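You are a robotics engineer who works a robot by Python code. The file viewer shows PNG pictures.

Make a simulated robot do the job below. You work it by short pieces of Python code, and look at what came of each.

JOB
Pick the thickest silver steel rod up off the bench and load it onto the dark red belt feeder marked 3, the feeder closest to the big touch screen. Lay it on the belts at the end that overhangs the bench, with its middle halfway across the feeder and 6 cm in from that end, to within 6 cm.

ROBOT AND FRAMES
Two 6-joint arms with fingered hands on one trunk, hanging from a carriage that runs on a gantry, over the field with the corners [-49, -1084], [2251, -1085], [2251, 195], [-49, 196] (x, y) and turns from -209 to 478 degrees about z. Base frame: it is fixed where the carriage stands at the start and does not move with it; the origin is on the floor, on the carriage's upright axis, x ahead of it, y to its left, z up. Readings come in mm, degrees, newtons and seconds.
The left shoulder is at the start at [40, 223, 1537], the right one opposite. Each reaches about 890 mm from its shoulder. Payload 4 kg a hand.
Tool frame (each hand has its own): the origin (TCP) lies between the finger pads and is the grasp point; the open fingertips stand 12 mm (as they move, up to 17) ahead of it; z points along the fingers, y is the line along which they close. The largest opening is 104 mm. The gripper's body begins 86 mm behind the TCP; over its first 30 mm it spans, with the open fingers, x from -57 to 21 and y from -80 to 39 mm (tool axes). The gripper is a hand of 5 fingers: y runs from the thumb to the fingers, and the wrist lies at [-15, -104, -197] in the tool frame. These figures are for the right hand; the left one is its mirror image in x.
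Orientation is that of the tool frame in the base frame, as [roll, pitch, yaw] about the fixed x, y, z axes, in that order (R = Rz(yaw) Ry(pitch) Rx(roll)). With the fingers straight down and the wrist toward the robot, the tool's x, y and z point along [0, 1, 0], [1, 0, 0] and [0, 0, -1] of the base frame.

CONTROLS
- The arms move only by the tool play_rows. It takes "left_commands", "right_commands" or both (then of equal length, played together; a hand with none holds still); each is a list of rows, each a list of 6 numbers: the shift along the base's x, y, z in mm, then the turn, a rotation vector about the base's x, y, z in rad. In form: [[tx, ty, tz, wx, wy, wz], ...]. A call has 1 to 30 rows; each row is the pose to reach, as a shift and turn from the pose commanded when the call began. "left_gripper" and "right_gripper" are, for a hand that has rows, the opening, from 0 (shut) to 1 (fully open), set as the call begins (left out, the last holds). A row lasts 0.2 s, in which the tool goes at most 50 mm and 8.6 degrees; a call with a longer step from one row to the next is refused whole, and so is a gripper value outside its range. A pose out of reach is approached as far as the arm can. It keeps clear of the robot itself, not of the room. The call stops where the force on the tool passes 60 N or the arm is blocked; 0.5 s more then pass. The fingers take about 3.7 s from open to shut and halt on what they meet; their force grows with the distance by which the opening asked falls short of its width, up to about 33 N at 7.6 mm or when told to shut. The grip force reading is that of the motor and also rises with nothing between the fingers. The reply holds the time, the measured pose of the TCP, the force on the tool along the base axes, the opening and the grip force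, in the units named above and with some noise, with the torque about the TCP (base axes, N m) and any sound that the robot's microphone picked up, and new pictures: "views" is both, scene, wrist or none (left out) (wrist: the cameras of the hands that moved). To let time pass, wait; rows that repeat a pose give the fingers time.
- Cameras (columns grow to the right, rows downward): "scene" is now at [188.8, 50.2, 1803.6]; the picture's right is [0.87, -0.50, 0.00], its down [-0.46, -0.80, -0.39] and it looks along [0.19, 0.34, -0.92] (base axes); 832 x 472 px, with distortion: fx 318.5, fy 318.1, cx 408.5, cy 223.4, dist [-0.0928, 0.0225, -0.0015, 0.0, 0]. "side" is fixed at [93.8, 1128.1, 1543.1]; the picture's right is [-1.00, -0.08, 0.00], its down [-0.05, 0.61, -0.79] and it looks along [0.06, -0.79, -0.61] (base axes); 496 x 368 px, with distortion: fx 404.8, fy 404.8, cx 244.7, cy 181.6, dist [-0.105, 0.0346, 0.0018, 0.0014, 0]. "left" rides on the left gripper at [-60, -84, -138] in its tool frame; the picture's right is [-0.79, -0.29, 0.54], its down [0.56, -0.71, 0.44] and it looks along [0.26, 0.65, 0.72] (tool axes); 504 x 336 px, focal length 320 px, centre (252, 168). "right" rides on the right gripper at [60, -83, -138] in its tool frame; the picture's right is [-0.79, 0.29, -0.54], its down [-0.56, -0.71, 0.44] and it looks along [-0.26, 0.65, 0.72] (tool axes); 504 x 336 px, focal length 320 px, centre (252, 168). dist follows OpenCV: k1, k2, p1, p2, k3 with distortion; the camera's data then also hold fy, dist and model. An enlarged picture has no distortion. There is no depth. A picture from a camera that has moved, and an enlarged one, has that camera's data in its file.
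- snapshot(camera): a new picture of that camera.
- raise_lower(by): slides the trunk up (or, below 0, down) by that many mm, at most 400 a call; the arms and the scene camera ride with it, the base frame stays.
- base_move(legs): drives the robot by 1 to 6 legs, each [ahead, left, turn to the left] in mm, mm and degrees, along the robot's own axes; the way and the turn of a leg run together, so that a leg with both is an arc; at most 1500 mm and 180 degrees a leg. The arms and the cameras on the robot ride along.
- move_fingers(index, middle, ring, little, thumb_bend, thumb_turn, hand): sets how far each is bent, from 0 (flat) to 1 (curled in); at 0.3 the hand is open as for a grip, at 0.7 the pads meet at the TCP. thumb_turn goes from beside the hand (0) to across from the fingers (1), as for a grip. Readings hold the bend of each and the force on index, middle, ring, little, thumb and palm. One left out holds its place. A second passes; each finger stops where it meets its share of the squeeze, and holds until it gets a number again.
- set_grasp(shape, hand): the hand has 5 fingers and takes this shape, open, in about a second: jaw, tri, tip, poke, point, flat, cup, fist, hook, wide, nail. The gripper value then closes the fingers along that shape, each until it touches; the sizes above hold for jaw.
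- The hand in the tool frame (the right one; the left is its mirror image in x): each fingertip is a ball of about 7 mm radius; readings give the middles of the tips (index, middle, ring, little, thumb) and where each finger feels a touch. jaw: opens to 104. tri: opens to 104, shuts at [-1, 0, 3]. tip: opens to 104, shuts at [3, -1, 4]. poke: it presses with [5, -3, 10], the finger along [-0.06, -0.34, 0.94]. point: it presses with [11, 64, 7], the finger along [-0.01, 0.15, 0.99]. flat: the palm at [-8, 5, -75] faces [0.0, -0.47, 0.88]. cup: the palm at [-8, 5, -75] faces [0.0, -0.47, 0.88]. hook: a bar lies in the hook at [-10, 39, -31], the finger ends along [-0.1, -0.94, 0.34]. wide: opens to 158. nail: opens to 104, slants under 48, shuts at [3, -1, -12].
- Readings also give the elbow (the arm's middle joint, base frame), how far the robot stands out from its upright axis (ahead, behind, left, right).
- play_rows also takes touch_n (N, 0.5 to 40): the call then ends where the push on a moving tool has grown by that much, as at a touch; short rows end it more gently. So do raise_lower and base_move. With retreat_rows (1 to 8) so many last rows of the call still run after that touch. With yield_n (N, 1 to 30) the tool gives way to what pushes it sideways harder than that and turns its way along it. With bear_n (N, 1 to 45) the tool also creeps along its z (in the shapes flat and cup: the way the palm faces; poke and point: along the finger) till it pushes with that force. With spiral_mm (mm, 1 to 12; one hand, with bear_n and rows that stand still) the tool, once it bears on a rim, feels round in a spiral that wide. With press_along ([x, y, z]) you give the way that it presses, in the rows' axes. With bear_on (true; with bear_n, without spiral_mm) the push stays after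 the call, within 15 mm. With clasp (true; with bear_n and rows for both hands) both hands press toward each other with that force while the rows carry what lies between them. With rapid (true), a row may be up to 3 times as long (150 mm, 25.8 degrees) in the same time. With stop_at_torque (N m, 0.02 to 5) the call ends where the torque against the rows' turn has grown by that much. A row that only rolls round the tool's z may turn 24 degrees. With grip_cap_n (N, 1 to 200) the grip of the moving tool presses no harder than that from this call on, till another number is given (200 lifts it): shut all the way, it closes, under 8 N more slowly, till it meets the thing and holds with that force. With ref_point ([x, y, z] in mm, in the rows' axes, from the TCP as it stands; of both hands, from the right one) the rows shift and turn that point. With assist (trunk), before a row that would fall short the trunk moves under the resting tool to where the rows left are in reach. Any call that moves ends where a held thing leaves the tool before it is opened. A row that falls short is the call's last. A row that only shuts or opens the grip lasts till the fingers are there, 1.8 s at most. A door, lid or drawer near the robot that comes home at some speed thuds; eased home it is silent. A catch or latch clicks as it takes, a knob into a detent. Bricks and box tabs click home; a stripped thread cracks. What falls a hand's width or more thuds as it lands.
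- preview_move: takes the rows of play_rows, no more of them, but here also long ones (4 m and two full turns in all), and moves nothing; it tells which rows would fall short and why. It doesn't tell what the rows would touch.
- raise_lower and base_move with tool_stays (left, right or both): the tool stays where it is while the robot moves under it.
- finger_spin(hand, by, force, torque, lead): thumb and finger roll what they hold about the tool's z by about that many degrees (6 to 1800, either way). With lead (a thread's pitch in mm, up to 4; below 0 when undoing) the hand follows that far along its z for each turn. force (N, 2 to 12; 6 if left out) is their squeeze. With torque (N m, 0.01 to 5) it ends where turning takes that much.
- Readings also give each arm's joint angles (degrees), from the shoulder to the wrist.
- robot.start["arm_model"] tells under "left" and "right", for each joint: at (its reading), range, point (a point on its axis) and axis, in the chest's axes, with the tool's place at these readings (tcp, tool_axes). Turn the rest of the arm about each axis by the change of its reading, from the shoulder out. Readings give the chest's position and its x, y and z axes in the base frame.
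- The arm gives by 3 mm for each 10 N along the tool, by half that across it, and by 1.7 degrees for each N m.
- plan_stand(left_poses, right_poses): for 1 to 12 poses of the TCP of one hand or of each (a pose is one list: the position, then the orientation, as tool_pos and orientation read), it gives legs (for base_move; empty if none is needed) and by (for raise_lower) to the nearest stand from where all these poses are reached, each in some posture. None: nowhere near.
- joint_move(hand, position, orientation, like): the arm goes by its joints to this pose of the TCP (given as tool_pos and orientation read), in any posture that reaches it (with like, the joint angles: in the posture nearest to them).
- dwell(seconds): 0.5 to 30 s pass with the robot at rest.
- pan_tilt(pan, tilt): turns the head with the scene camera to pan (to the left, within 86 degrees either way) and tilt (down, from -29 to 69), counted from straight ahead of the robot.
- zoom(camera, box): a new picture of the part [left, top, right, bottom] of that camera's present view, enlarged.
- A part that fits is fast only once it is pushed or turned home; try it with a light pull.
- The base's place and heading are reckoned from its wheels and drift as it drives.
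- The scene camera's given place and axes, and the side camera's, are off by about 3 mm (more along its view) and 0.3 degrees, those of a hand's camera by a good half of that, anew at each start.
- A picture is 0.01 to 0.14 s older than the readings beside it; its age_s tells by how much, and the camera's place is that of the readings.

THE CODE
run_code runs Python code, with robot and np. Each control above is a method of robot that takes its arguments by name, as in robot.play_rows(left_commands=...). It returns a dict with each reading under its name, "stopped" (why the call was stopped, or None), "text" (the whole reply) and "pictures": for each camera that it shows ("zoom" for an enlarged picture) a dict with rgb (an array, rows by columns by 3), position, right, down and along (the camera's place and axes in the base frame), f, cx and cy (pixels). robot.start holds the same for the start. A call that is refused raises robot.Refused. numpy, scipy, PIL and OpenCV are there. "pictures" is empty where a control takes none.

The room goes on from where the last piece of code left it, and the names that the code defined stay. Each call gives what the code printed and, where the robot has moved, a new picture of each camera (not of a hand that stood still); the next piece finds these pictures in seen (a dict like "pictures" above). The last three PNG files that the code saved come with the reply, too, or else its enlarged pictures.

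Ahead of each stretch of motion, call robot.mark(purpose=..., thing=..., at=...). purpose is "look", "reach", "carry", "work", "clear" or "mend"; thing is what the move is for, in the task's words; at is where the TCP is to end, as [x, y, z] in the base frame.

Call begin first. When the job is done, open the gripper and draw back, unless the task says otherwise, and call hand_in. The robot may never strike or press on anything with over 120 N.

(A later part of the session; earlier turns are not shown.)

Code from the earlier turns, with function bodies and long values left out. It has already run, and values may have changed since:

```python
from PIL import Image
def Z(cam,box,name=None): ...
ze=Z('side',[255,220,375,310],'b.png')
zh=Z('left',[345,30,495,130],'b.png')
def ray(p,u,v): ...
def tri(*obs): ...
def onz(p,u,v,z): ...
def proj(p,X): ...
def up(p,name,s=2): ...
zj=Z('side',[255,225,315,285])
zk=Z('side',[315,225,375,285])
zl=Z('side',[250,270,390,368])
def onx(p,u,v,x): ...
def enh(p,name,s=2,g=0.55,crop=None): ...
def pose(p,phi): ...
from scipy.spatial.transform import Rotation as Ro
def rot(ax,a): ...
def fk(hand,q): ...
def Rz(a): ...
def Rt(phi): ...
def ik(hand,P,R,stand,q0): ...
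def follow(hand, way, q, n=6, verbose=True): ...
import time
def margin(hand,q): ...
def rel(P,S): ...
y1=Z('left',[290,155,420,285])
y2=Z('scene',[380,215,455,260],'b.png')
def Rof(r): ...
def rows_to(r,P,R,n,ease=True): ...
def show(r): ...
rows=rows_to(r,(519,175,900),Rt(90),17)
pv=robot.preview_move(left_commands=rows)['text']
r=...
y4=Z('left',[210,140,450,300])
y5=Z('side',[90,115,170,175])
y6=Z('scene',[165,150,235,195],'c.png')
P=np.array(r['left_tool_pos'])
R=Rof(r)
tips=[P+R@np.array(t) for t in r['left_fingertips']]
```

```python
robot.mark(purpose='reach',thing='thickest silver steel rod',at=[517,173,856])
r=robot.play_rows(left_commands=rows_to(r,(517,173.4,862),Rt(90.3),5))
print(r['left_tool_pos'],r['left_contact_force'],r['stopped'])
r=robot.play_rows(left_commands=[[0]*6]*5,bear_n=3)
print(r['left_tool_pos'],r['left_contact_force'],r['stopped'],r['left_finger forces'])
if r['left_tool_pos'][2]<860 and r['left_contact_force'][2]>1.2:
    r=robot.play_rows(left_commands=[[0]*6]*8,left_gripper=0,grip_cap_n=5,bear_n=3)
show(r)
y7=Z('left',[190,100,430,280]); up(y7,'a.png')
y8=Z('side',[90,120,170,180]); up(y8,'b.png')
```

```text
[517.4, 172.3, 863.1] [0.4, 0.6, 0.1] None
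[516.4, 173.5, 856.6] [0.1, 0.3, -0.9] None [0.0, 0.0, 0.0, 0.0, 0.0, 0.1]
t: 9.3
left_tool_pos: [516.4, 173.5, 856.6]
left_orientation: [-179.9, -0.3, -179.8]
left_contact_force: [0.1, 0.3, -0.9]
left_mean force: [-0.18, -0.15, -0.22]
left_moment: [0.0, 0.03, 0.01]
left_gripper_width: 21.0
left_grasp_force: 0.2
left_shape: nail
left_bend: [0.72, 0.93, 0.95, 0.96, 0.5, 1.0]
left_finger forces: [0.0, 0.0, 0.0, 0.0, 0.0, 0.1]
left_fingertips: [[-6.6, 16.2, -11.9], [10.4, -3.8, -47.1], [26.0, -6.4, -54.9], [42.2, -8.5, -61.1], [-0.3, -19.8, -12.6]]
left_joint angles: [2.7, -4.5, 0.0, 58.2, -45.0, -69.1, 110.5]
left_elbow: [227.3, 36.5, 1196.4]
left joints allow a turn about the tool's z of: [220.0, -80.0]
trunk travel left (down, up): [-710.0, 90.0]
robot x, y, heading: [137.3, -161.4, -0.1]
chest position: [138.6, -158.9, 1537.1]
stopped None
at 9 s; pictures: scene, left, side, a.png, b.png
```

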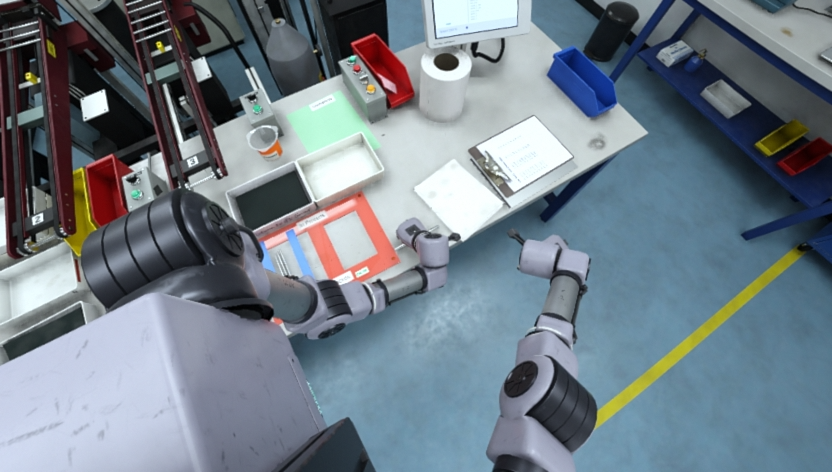

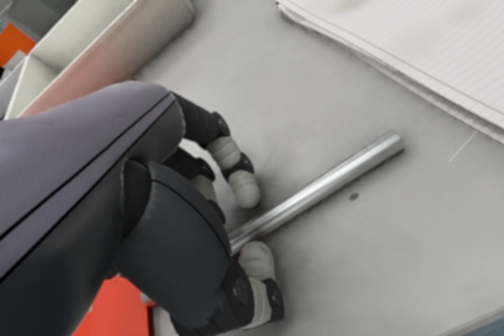

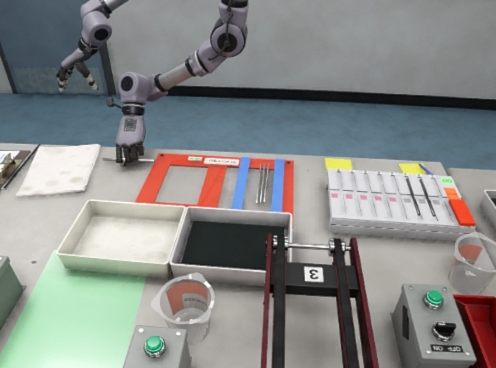

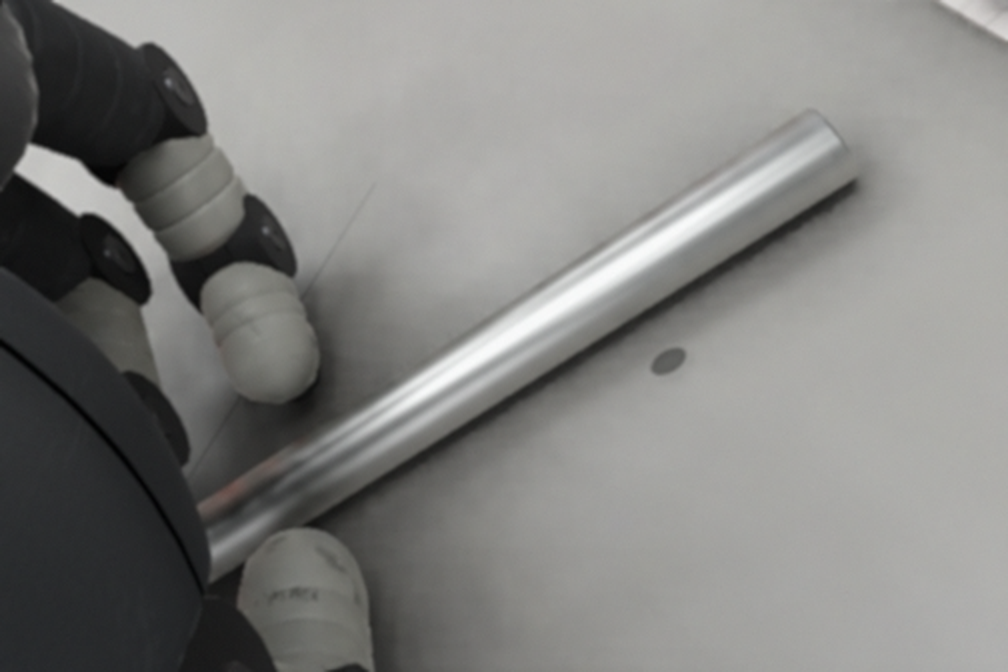

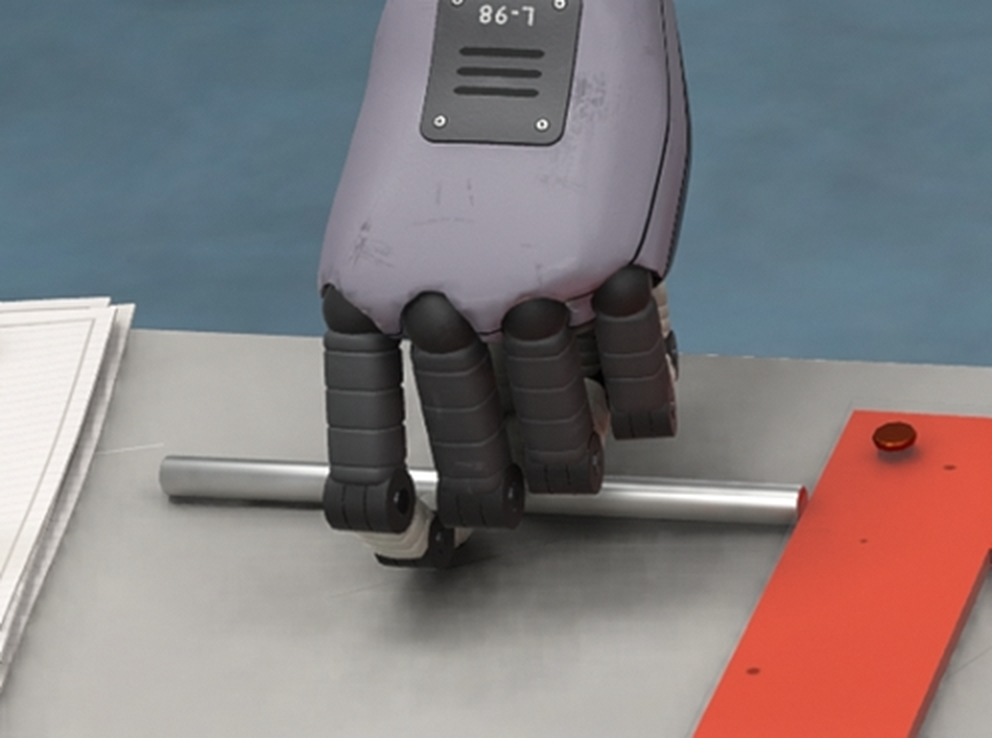

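```python
print('spot',tri((y7,668.5/2,361/2),(y4,698/2,385/2)),tri((y7,668.5/2,361/2),(y1,422/2,139/2),(zh,138,96)))
print('scr',tri((y7,375/2,183/2),(y4,394/2,188/2)))
print('end',tri((y7,839/2,140/2),(y4,855/2,182/2)))
P=np.array(r['left_tool_pos']);R=Rof(r)
tips=[P+R@np.array(t) for t in r['left_fingertips']]
print('tips',tips[0].round(1),tips[4].round(1))
for z in (862,864,866): print(z,onz(y7,839/2,140/2,z),onz(y7,300/2,487/2,z))
print('index seen',onz(y7,270/2,355/2,tips[0][2]),'thumb seen',onz(y7,303/2,588/2,tips[4][2]))
```

```text
spot (array([568.9, 164.6, 852.3]), [0.9, 0.9]) (array([571.2, 162.1, 858.7]), [1.2, 0.7, 1.2])
scr (array([544.9, 218.4, 853.2]), [0.9, 0.9])
end (array([600.4, 173.4, 861.3]), [1.2, 1.2])
tips [523.  189.7 868.4] [516.8 153.7 869.2]
862 [601.4 172.6 862. ] [519.4 172.3 862. ]
864 [601.1 171.4 864. ] [520.3 171.  864. ]
866 [600.7 170.1 866. ] [521.2 169.8 866. ]
index seen [524.6 189.3 868.4] thumb seen [518.5 155.2 869.2]
at 9 s; pictures: none, as the robot has not moved
```

```python
robot.mark(purpose='reach',thing='thickest silver steel rod',at=[517,173,853])
r=robot.play_rows(left_commands=[[0]*6]*6,bear_n=3)
print(r['left_tool_pos'],r['left_contact_force'],r.get('left_mean force'),r['stopped'],r['left_finger forces'])
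if sum(r['left_finger forces'])>1.0 or r['left_contact_force'][2]>1.5:
    r=robot.play_rows(left_commands=[[0]*6]*6,left_gripper=0,grip_cap_n=5,bear_n=3)
show(r)
y7=Z('left',[190,100,430,280]); up(y7,'a.png')
y8=Z('side',[90,120,170,180]); up(y8,'b.png')
```

```text
[517.1, 172.9, 855.6] [-0.4, -1.0, 4.8] [-0.58, -0.27, 2.19] None [1.4, 0.0, 0.1, 0.0, 2.6, 0.1]
t: 13.5
left_tool_pos: [516.0, 173.9, 854.1]
left_orientation: [180.0, -0.3, -179.6]
left_contact_force: [0.3, -0.9, 4.2]
left_mean force: [-0.68, -0.39, 3.37]
left_moment: [0.05, -0.02, 0.05]
left_gripper_width: 7.5
left_grasp_force: 4.6
left_shape: nail
left_bend: [0.75, 0.99, 1.0, 1.0, 0.5, 1.0]
left_finger forces: [5.4, 0.0, 0.1, 0.0, 4.9, 0.1]
left_fingertips: [[-7.6, 8.1, -12.0], [9.8, -2.9, -57.0], [27.3, -5.1, -64.4], [42.4, -8.0, -69.6], [-1.4, -13.1, -14.1]]
left_touch: [[-7.2, 4.5, -9.0], -, -, -, [-1.3, -7.8, -10.2]]
left_joint angles: [2.9, -4.4, 0.0, 57.3, -45.2, -68.6, 111.1]
left_elbow: [227.2, 36.1, 1196.2]
left joints allow a turn about the tool's z of: [220.0, -80.0]
trunk travel left (down, up): [-710.0, 90.0]
robot x, y, heading: [137.3, -161.4, -0.1]
chest position: [138.7, -158.8, 1537.1]
stopped None
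at 14 s; pictures: scene, left, side, a.png, b.png
```

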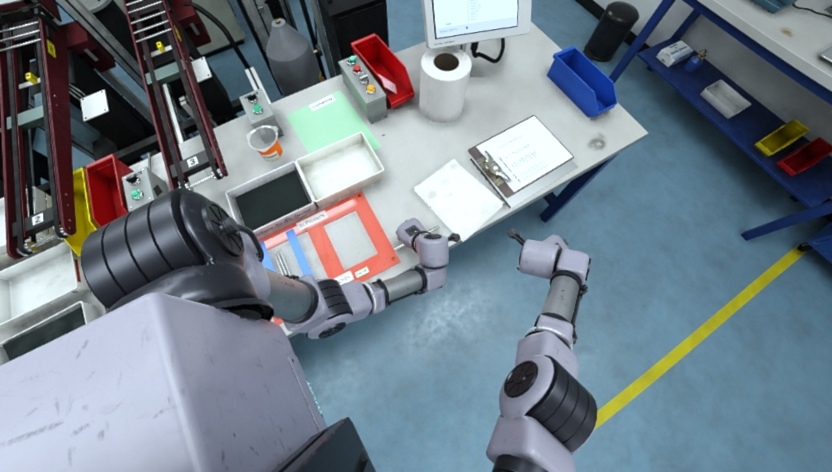

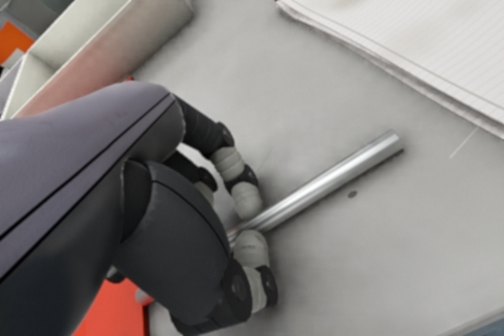

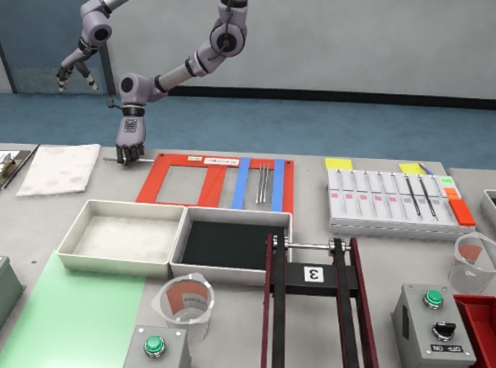

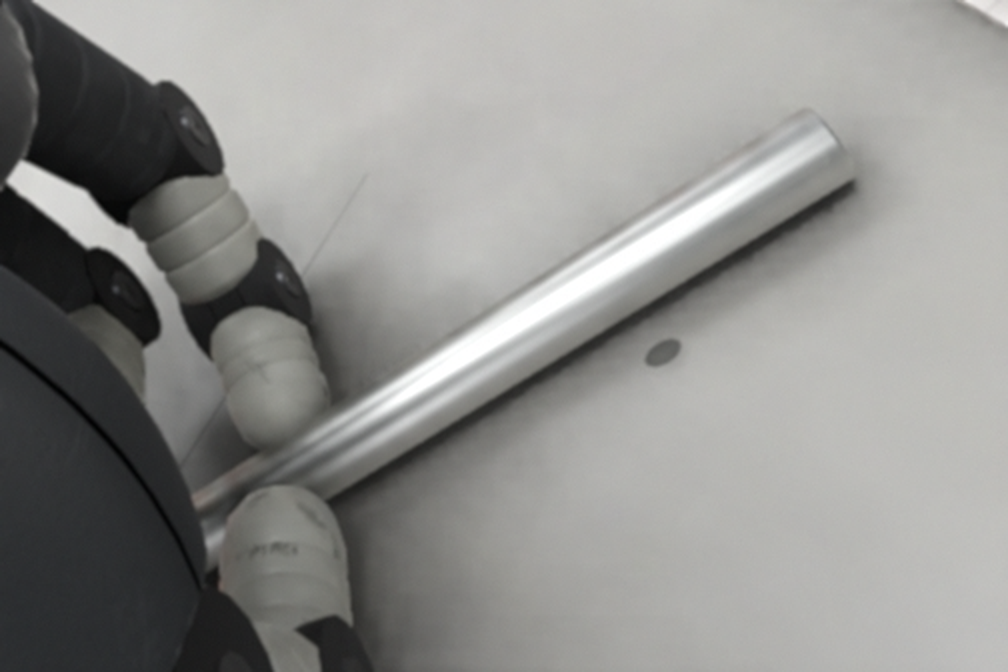

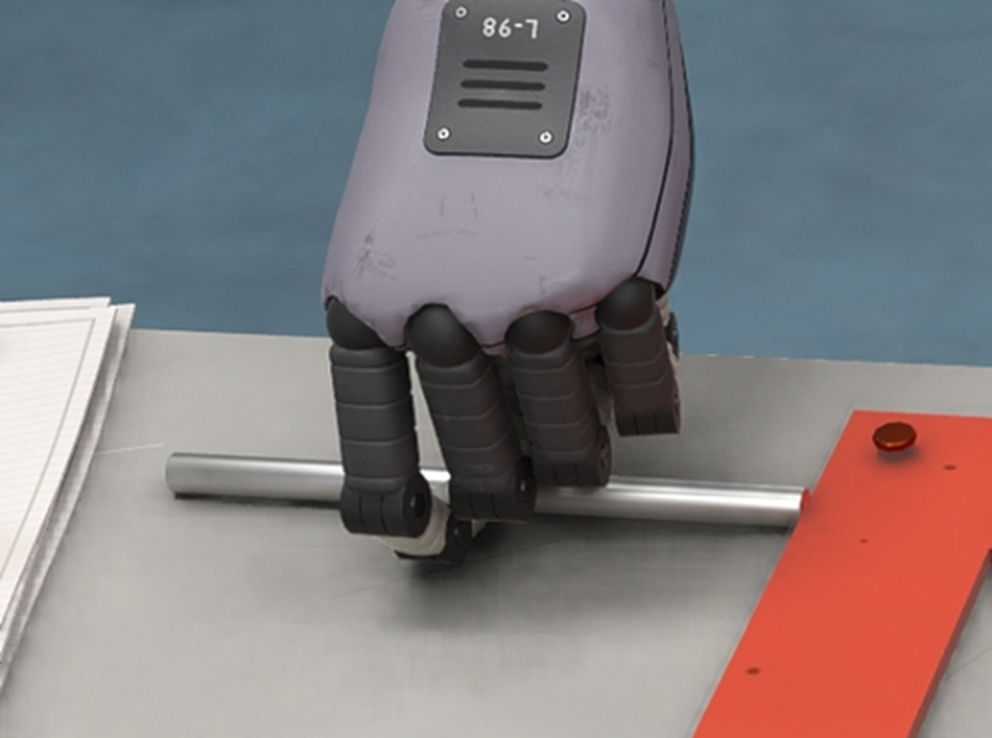

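```python
robot.mark(purpose='carry',thing='thickest silver steel rod',at=[17,665,1012])
r=robot.play_rows(left_commands=[[0,0,z,0,0,0] for z in (5,12,20,28)])
show(r)
y7=Z('left',[190,80,460,300]); up(y7,'a.png')
y8=Z('side',[90,110,170,170]); up(y8,'b.png')
```

```text
t: 14.9
left_tool_pos: [515.6, 172.6, 880.7]
left_orientation: [-179.9, -0.2, -179.7]
left_contact_force: [0.1, -0.7, -0.4]
left_moment: [0.05, 0.01, 0.02]
left_gripper_width: 2.7
left_grasp_force: 4.5
left_shape: nail
left_bend: [0.75, 0.99, 1.0, 1.0, 0.5, 1.0]
left_finger forces: [4.5, 0.1, 0.0, 0.0, 4.6, 0.1]
left_fingertips: [[-6.4, 6.1, -12.1], [9.8, -2.9, -57.0], [27.4, -4.8, -64.2], [43.7, -7.2, -69.1], [0.1, -12.1, -12.3]]
left_touch: [[-1.8, 2.2, -5.4], -, -, -, [-3.4, -7.5, -5.6]]
left_joint angles: [0.7, -4.9, 0.0, 65.6, -44.2, -73.0, 106.5]
left_elbow: [215.3, 34.1, 1193.6]
left joints allow a turn about the tool's z of: [250.0, -80.0]
trunk travel left (down, up): [-710.0, 90.0]
robot x, y, heading: [137.3, -161.4, -0.1]
chest position: [138.6, -158.9, 1537.1]
stopped None
at 15 s; pictures: scene, left, side, a.png, b.png
```

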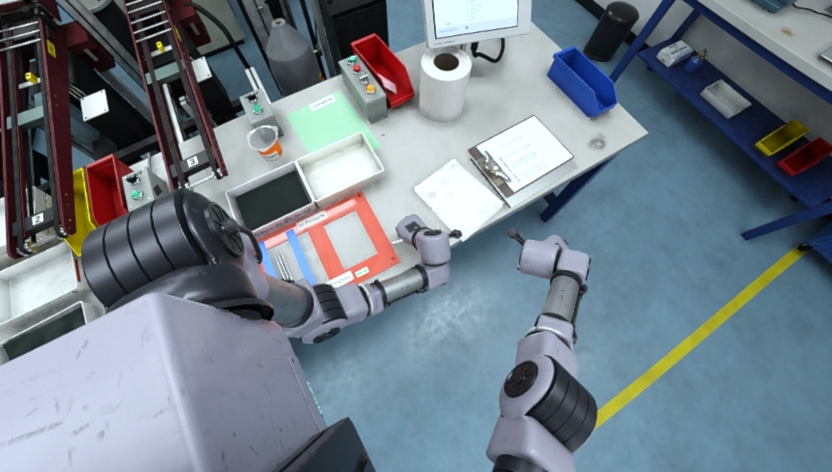

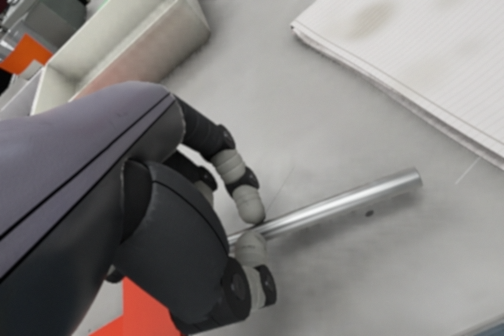

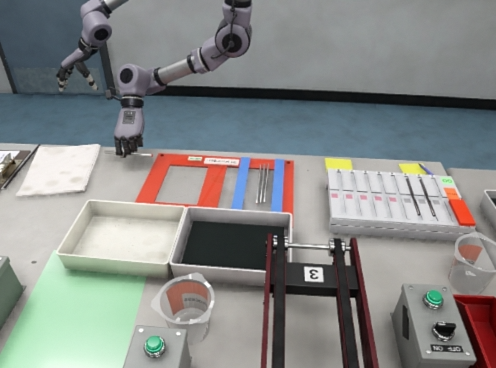

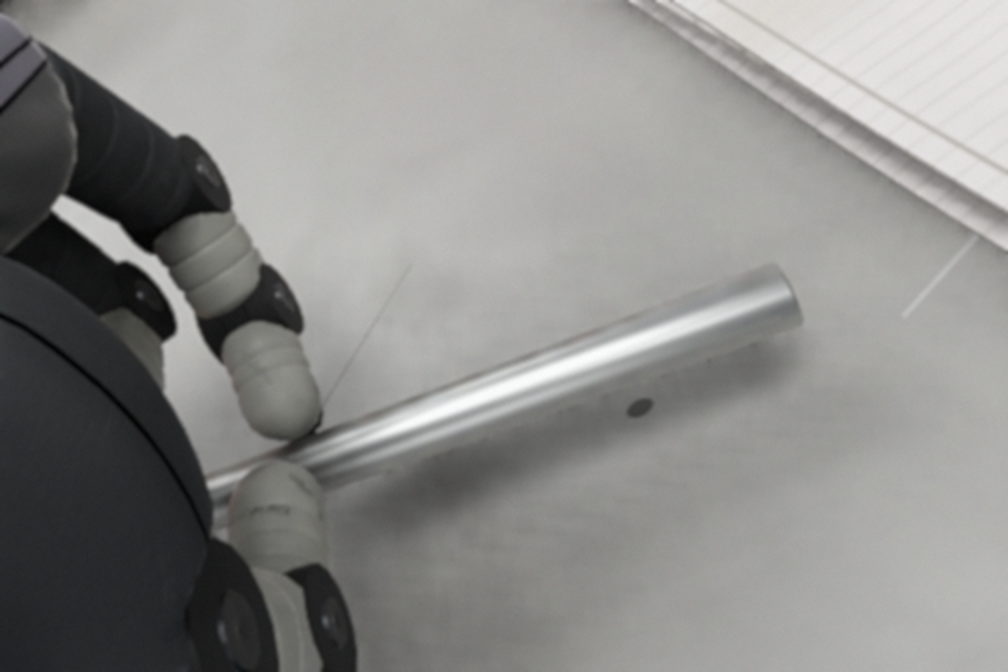

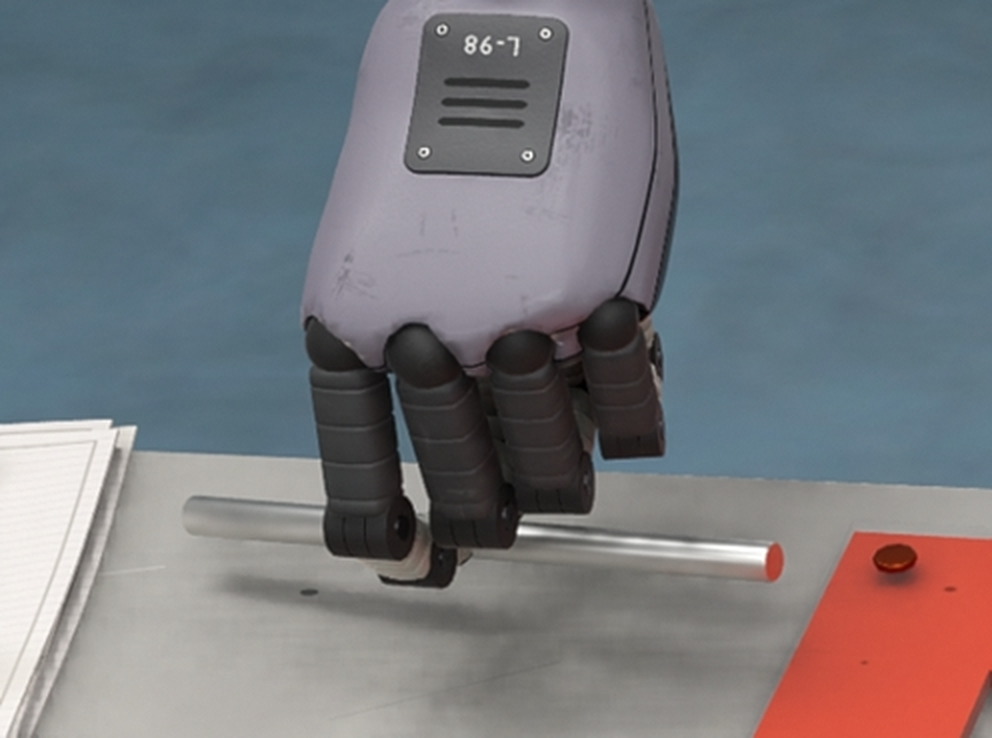

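```python
P=np.array(r['left_tool_pos']);R=Rof(r)
E=tri((y7,792/2,293/2),(y8,190/2,514/2));print('end',E,'tool',(R.T@(E[0]-P)).round(1))
for z in (880,884,888):
    print(z,onz(y7,792/2,293/2,z),onz(y7,320/2,458/2,z),'side',onz(y8,190/2,514/2,z),onz(y8,775/2,562/2,z))
w1=robot.zoom(camera='left',box=[210,150,440,280]);print(w1.get('t'),w1['text'][:200])
time.sleep(3)
w2=robot.zoom(camera='left',box=[210,150,440,280]);print(w2.get('t'),w2['text'][:200])
a=w1['pictures']['zoom']['rgb'];b=w2['pictures']['zoom']['rgb']
Image.fromarray(np.vstack([a,b,np.clip(128+3*(a.astype(int)-b),0,255).astype(np.uint8)])).save('a.png')
w3=Z('left',[220,195,304,255]);enh(w3,'b.png',2,0.7)
```

```text
end (array([595.9, 156.3, 877.3]), [0.1, 0.1]) tool [-80.2 -16.7   3.1]
880 [595.6 155.1 880. ] [519.5 173.4 880. ] side [593.7 160.3 880. ] [443.6 169.6 880. ]
884 [595.1 153.2 884. ] [521.2 171.  884. ] side [590.7 166.2 884. ] [441.4 175.4 884. ]
888 [594.6 151.3 888. ] [522.8 168.6 888. ] side [587.7 172.  888. ] [439.3 181.2 888. ]
None 2.19 times; it has an f, cx and cy of its own
None 2.19 times; it has an f, cx and cy of its own
at 15 s; pictures: a.png, b.png
```

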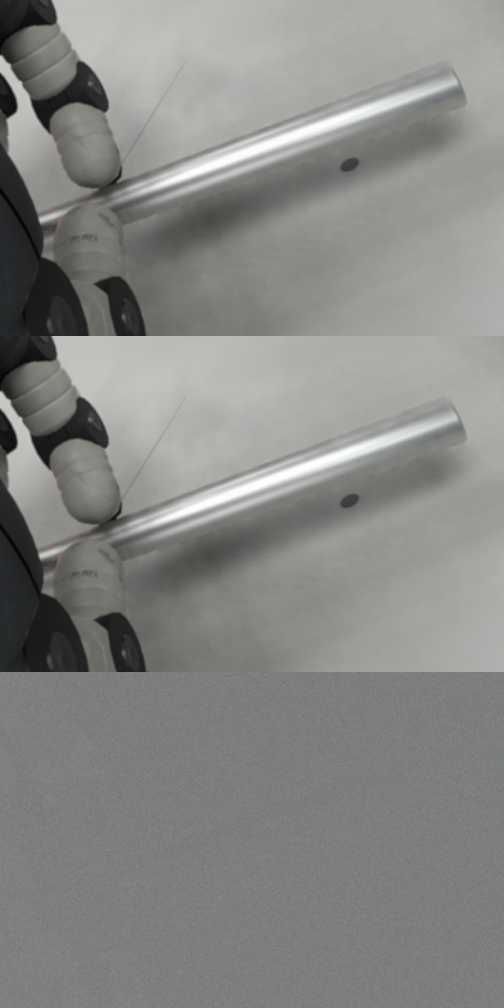

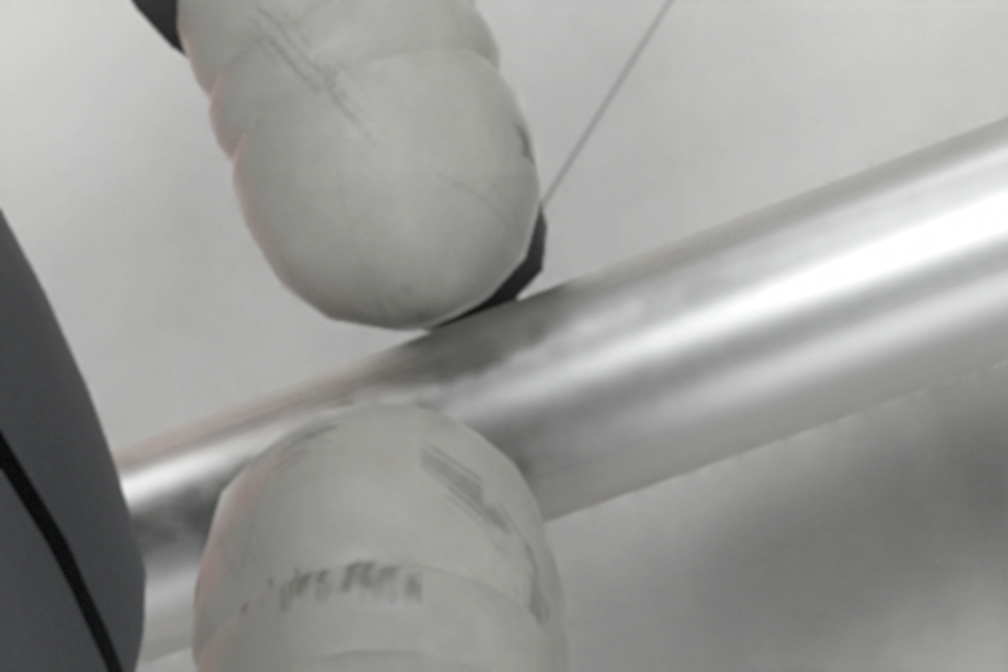

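```python
r=robot.dwell(seconds=2)
show(r)
w4=Z('left',[210,150,440,280]);b=w4['rgb']
Image.fromarray(np.vstack([a,b,np.clip(128+3*(a.astype(int)-b),0,255).astype(np.uint8)])).save('a.png')
w5=Z('left',[220,195,304,255]);enh(w5,'b.png',2,0.7)
y9=Z('side',[90,110,170,170]); up(y9,'c.png')
print('dia',np.linalg.norm(onz(y4,832/2,153/2,863)-onz(y4,877/2,213/2,863)), 37.5/y4['f']*((np.array([600,173,863])-y4['position'])@y4['along']))
```

```text
t: 16.9
left_tool_pos: [515.5, 172.7, 880.6]
left_orientation: [-180.0, -0.2, -179.7]
left_contact_force: [-0.3, 0.0, -1.5]
left_mean force: [0.04, 0.0, -1.11]
left_moment: [0.01, 0.0, -0.02]
left_gripper_width: 2.7
left_grasp_force: 4.9
left_shape: nail
left_bend: [0.75, 0.99, 1.0, 1.0, 0.5, 1.0]
left_finger forces: [4.5, 0.0, 0.0, 0.0, 4.7, 0.0]
left_fingertips: [[-6.4, 6.1, -12.1], [9.8, -2.9, -57.0], [27.4, -4.8, -64.2], [43.7, -7.2, -69.1], [0.1, -12.1, -12.3]]
left_touch: [[-1.8, 2.1, -4.8], -, -, -, [-2.8, -7.5, -5.3]]
left_joint angles: [0.7, -4.9, 0.0, 65.5, -44.2, -73.0, 106.6]
left_elbow: [215.3, 34.1, 1193.6]
trunk travel left (down, up): [-710.0, 90.0]
robot x, y, heading: [137.3, -161.4, -0.1]
chest position: [138.6, -158.9, 1537.1]
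stopped None
dia 10.217631819555825 9.628801028009534
at 17 s; pictures: scene, side, a.png, b.png, c.png
```

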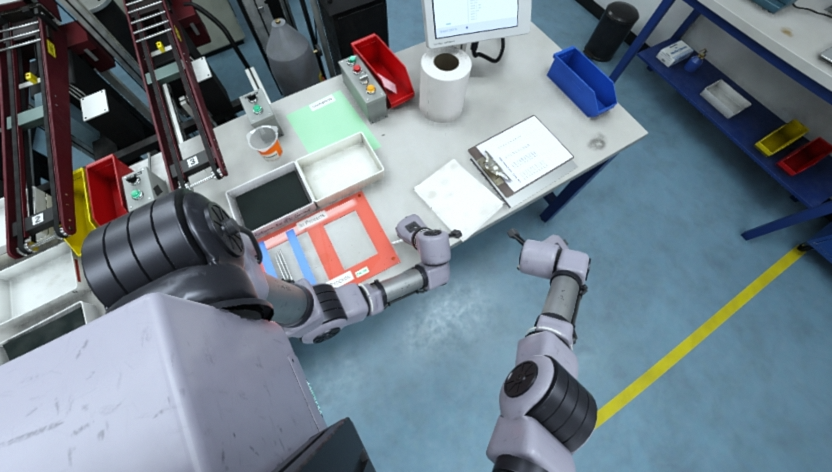

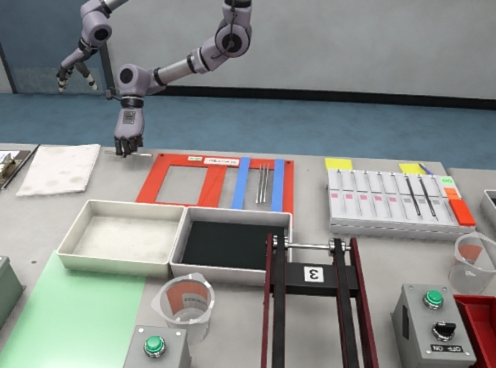

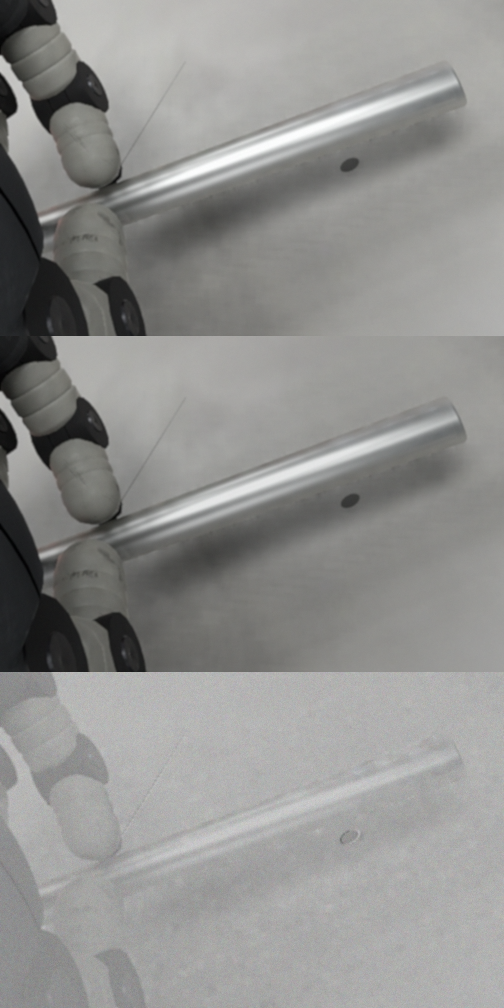

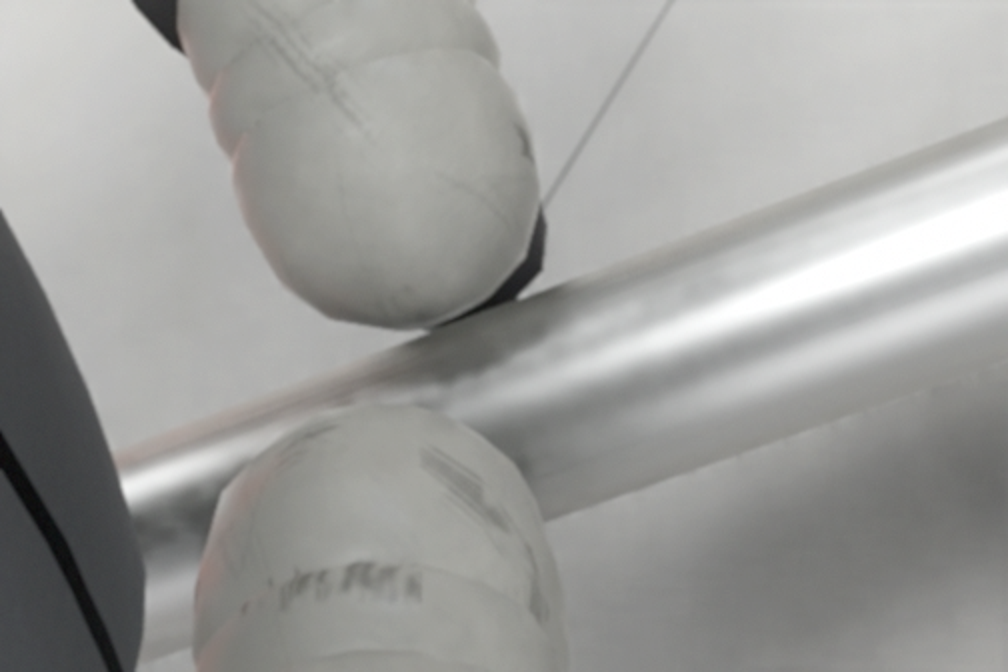

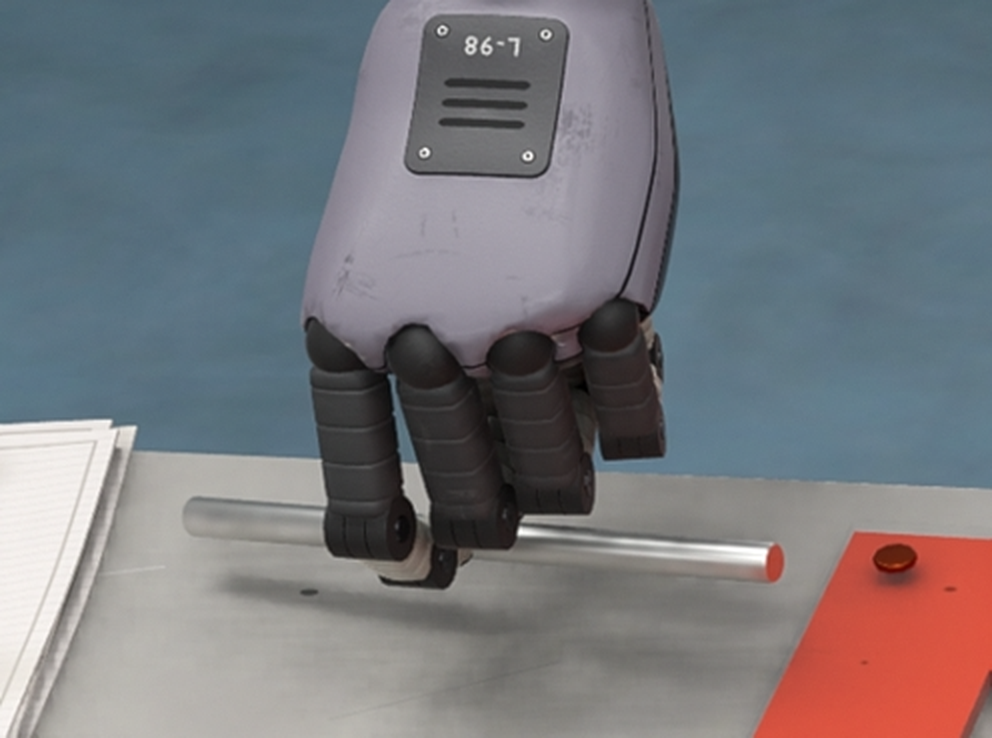

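```python
c_t=np.array([-2,-2.7,-4.5]);u_t=np.array([-80.2,-16.7,3.1])-c_t;u_t/=np.linalg.norm(u_t)
def R_for(ang,u_t):
    R0=Rt(90);u=R0@u_t;uh=np.array([u[0],u[1],0]);uh/=np.linalg.norm(uh)
    ax=np.cross(u,uh);Rl=Ro.from_rotvec(ax/np.linalg.norm(ax)*np.arcsin(np.linalg.norm(ax))).as_matrix()
    return Rz(ang-np.degrees(np.arctan2(uh[1],uh[0])))@Rl@R0
H=44.;B2=np.array([10,130,0.]);B1=np.array([138.6,-158.9,0])
Rp=R_for(41.5,u_t);Pp=np.array([18.5,664,1072])-Rp@c_t
P1=B1+Rz(-H)@(Pp-B2);R1=Rz(-H)@Rp
print(Pp,P1,Ro.from_matrix(R1).as_euler('xyz',degrees=True))
th=np.radians(H);V=np.array([[np.sin(th),-(1-np.cos(th))],[1-np.cos(th),np.sin(th)]])/th
leg=np.linalg.solve(V,(B2-B1)[:2]);print(leg)
rows=rows_to(r,P1,R1,14)
pv=robot.preview_move(left_commands=rows)['text'];print(pv)
if pv.startswith('every row'):
    robot.mark(purpose='carry',thing='thickest silver steel rod',at=[15,664,1017])
    r=robot.play_rows(left_commands=rows)
    print(r['left_tool_pos'],r['left_gripper_width'],r['left_finger forces'],r.get('left_touch'),r['stopped'])
    if r['stopped'] is None and r['left_gripper_width']>2.2:
        r=robot.base_move(legs=[[float(leg[0]),float(leg[1]),H]])
    print(r['text'])
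```

```text
[  15.47091516  664.39809994 1067.2876586 ] [ 513.7595603  221.7134055 1067.2876586] [-179.0341528     5.37883361 -172.30460127]
[-11.28731874 323.9393404 ]
every row is in reach
left fingertips at the last pose, as now bent (base frame): [[518.0, 229.0, 1080.0], [499.0, 218.0, 1124.0], [482.0, 214.0, 1129.0], [466.0, 209.0, 1134.0], [515.0, 210.0, 1081.0]]
[515.0, 221.1, 1068.0] 2.7 [4.6, 0.0, 0.0, 0.0, 4.7, 0.1] [[-1.8, 2.0, -5.2], None, None, None, [-2.1, -7.9, -5.2]] None
t: 22.7
left_tool_pos: [14.6, 660.9, 1068.6]
left_orientation: [-178.7, 5.4, -128.3]
left_contact_force: [0.4, -0.5, -0.8]
left_moment: [-0.01, 0.03, -0.03]
left_gripper_width: 2.4
left_grasp_force: 5.4
left_shape: nail
left_bend: [0.75, 0.99, 1.0, 1.0, 0.51, 1.0]
left_finger forces: [4.9, 0.0, 0.0, 0.0, 5.0, 0.1]
left_fingertips: [[-6.3, 6.9, -10.8], [9.8, -2.9, -57.0], [27.4, -4.8, -64.2], [43.7, -7.2, -69.1], [-0.2, -12.3, -12.0]]
left_touch: [[-2.3, 2.7, -5.2], -, -, -, [1.1, -6.9, -4.6]]
left_joint angles: [-2.8, 1.0, 0.0, 105.2, -35.7, -100.2, 92.1]
left_elbow: [-109.2, 331.2, 1191.1]
right_tool_pos: [394.7, 617.8, 980.5]
right_orientation: [-179.9, 0.1, 133.9]
right_contact_force: [0.1, 1.3, 0.0]
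right_moment: [0.0, 0.04, 0.0]
right_gripper_width: 103.6
right_grasp_force: 0.1
right_shape: jaw
right_bend: [0.3, 0.3, 0.3, 0.3, 0.3, 0.98]
right_finger forces: [0.0, 0.0, 0.0, 0.0, 0.0, 0.0]
right_fingertips: [[10.6, 58.3, 2.7], [-9.5, 58.3, 3.7], [-31.1, 58.6, 0.6], [-54.5, 55.3, -18.0], [-0.1, -58.5, 1.4]]
right_joint angles: [52.0, -22.5, 0.0, 9.3, 137.2, 33.0, -136.1]
right_elbow: [295.4, 274.6, 1365.8]
trunk travel left (down, up): [-710.0, 90.0]
robot x, y, heading: [11.7, 132.1, 44.1]
stands out: [693.0, 94.0, 434.0, 295.0]
chest position: [12.1, 126.7, 1536.4]
chest axes: [[0.7191, 0.6949, -0.0001], [-0.6949, 0.7191, 0.0], [0.0001, 0.0, 1.0]]
head pan, tilt: [60.2, 67.3]
at 23 s; pictures: scene, right, left, side
```

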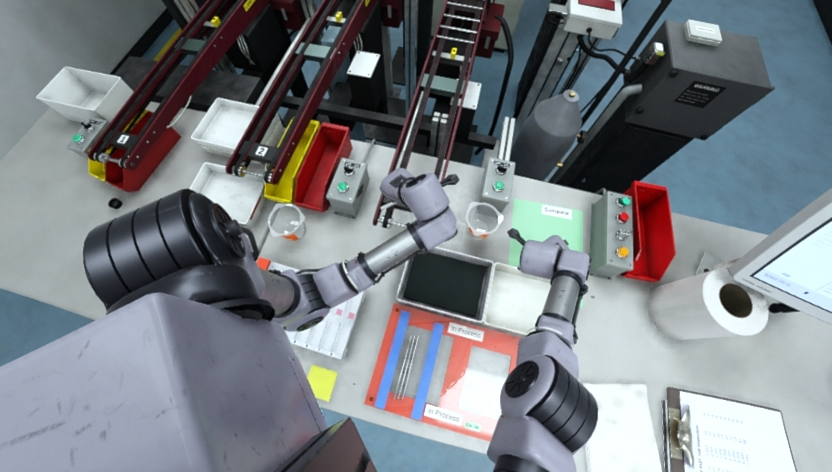

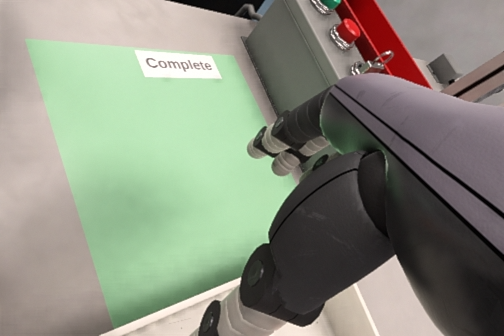

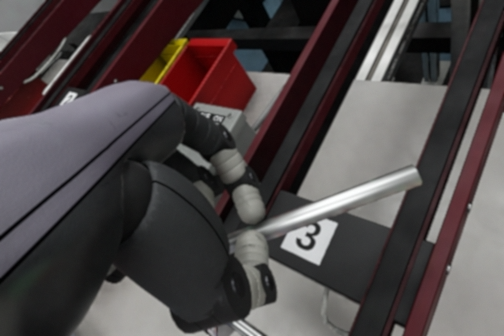

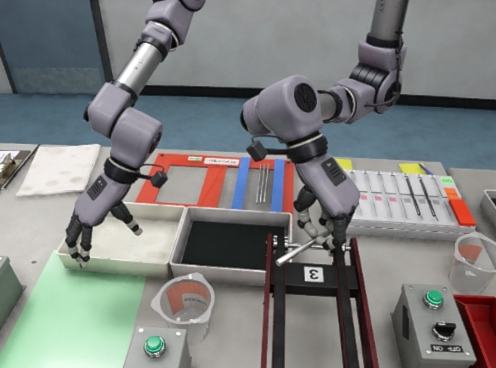

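```python
v1=Z('left',[230,140,500,335]);enh(v1,'a.png',2,0.75)
v2=Z('side',[258,205,368,290]);enh(v2,'b.png',2,0.75)
v3=Z('scene',[360,165,470,240]);enh(v3,'c.png',1,0.75)
```

```text
at 23 s; pictures: a.png, b.png, c.png
```

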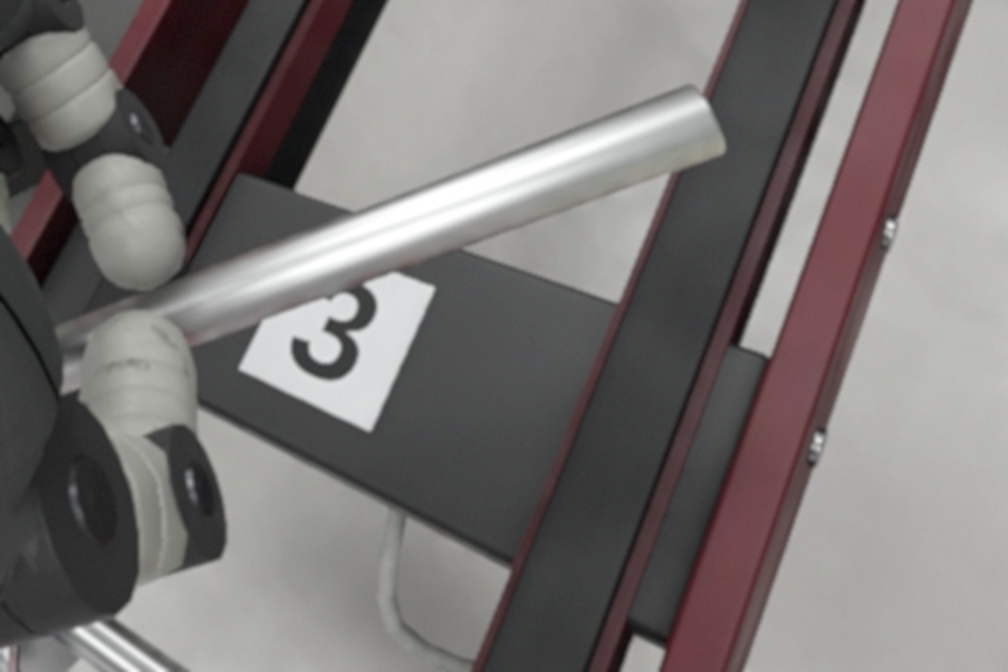

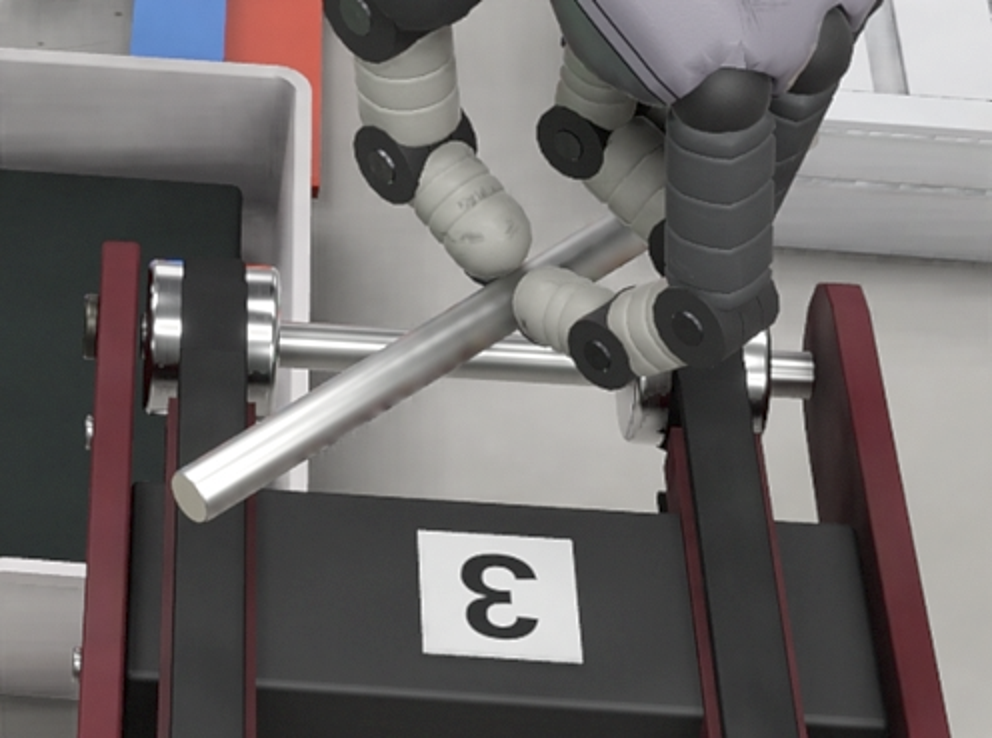

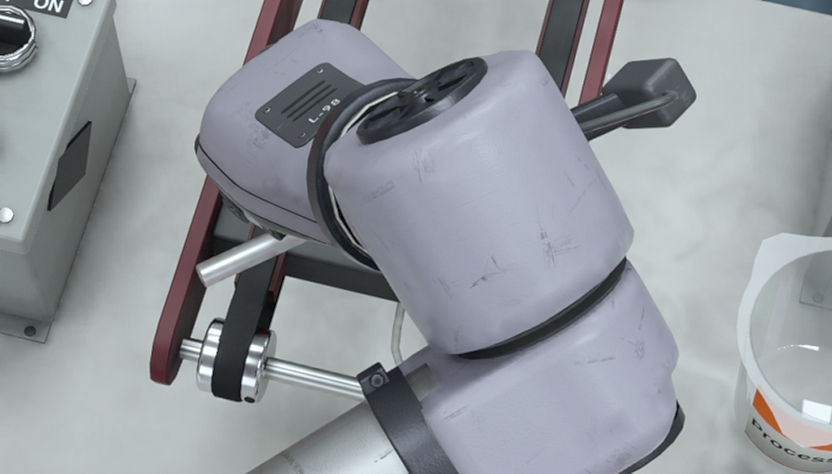

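```python
print('label',tri((v1,435/2,287/2),(v2,423/2,653/2)),tri((v1,371/2,432/2),(v2,417/2,531/2)),tri((v1,239/2,369/2),(v2,572/2,539/2)))
print('bolt',tri((v1,817/2,447/2),(v2,77/2,661/2)))
E=tri((v1,712/2,118/2),(v2,189/2,496/2));print('rod end',E)
# rod axis from the two image lines
def plane(p,a,b):
    o,d1=ray(p,*a);_,d2=ray(p,*b);n=np.cross(d1,d2);return o,n/np.linalg.norm(n)
o1,n1=plane(v1,(712/2,118/2),(200/2,307/2));o2,n2=plane(v2,(189/2,496/2),(620/2,237/2))
u=np.cross(n1,n2);u/=np.linalg.norm(u);u*=np.sign(u[0]);print('axis',u,np.degrees(np.arctan2(u[1],u[0])),np.degrees(np.arcsin(u[2])))
print('mid',E[0]-80*u,'near end',E[0]-160*u)
P=np.array(r['left_tool_pos']);R=Rof(r);print('pinch',P+R@c_t)
print('hand cam: rail inner top',onz(v1,771/2,355/2,1024),onz(v1,899/2,0,1024),onz(v1,665/2,660/2,1024))
print('hand cam: belt',onz(v1,629/2,303/2,1016),onz(v1,712/2,340/2,1016),'label',onz(v1,435/2,287/2,1012),onz(v1,371/2,432/2,1012),onz(v1,239/2,369/2,1012),'end',onz(v1,712/2,118/2,E[0][2]))
print('side: end',onz(v2,189/2,496/2,E[0][2]),'rails',onz(v2,128/2,700/2,1024),onz(v2,899/2,700/2,1024),'label',onz(v2,423/2,653/2,1012))
print('scene: near end',onz(v3,201,276,(E[0]-160*u)[2]),'left rail inner',onz(v3,222,200,1024),'belt',onz(v3,236,277,1016),onz(v3,266,285,1016),'rail end',onz(v3,160,382,1001))
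```

```text
label (array([  28.5,  696.2, 1006.6]), [0.0, 0.0]) (array([  28.5,  665.7, 1006.2]), [0.1, 0.1]) (array([  -2.1,  665.5, 1006.5]), [0.1, 0.1])
bolt (array([ 94.8, 695.8, 997.1]), [0.1, 0.1])
rod end (array([  76.6,  715.5, 1069.6]), [0.3, 0.3])
axis [0.74990278 0.66150161 0.00783881] 41.41604735282112 0.449135556207979
mid [  16.60777761  662.57987158 1068.97289488] near end [ -43.38444478  609.65974316 1068.34578977]
pinch [  17.60631361  660.51610809 1073.32807629]
hand cam: rail inner top [  87.1  700.7 1024. ] [  87.   765.9 1024. ] [  87.5  653.3 1024. ]
hand cam: belt [  64.1  703.4 1016. ] [  77.8  702.  1016. ] label [  30.6  695.  1012. ] [  30.8  665.2 1012. ] [1.000e+00 6.651e+02 1.012e+03] end [  76.9  715.5 1069.6]
side: end [  76.3  715.4 1069.6] rails [  85.1  725.3 1024. ] [ -56.3  714.  1024. ] label [  29.1  700.5 1012. ]
scene: near end [ -41.9  614.7 1068.3] left rail inner [ -52.5  671.7 1024. ] belt [ -38.   640.8 1016. ] [ -24.3  640.3 1016. ] rail end [ -59.1  590.7 1001. ]
at 23 s; pictures: none, as the robot has not moved
```

```python
P=np.array(r['left_tool_pos']);R=Rof(r)
robot.mark(purpose='carry',thing='thickest silver steel rod',at=[13,671,1015])
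r=robot.play_rows(left_commands=rows_to(r,P+[-1.8,10,-46],Rz(-0.4)@R,6))
print(r['left_tool_pos'],r['left_contact_force'],r['left_gripper_width'],r['stopped'])
if r['stopped'] is None:
    r=robot.play_rows(left_commands=[[0,0,-1.5*k,0,0,0] for k in range(1,8)],touch_n=1.5)
show(r)
v4=Z('left',[230,120,500,315]);enh(v4,'a.png',2,0.75)
v5=Z('side',[258,220,368,305]);enh(v5,'b.png',2,0.75)
v6=Z('scene',[365,180,435,230]);enh(v6,'c.png',1,0.75)
```

```text
[13.0, 671.6, 1021.6] [-0.9, -0.2, -1.3] 2.4 None
t: 25.9
left_tool_pos: [12.6, 671.6, 1016.8]
left_orientation: [-178.7, 5.5, -128.9]
left_contact_force: [0.9, -0.2, 0.0]
left_moment: [0.02, -0.03, -0.01]
left_gripper_width: 2.3
left_grasp_force: 5.3
left_shape: nail
left_bend: [0.75, 0.99, 1.0, 1.0, 0.51, 1.0]
left_finger forces: [5.0, 0.1, 0.0, 0.1, 5.5, 0.1]
left_fingertips: [[-6.3, 6.8, -12.3], [9.8, -2.9, -57.0], [27.4, -4.8, -64.2], [43.7, -7.2, -69.1], [-0.2, -12.3, -12.0]]
left_touch: [[-2.4, 2.7, -4.7], -, -, -, [1.3, -6.4, -4.9]]
left_joint angles: [-3.4, 2.3, 0.0, 96.3, -33.8, -92.3, 97.4]
left_elbow: [-115.9, 331.8, 1191.4]
left joints allow a turn about the tool's z of: [220.0, -40.0]
trunk travel left (down, up): [-710.0, 90.0]
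robot x, y, heading: [11.4, 132.3, 44.1]
chest position: [11.9, 127.0, 1536.4]
stopped in row 6 (left hand): the force on the tool changed by as much as was asked; the commanded pose now lies on the row's line, as far along as the tool got
stopped stopped in row 6 (left hand): the force on the tool changed by as much as was asked; the commanded pose now lies on the row's line, as far along as the tool got
at 26 s; pictures: scene, left, side, a.png, b.png, c.png
```

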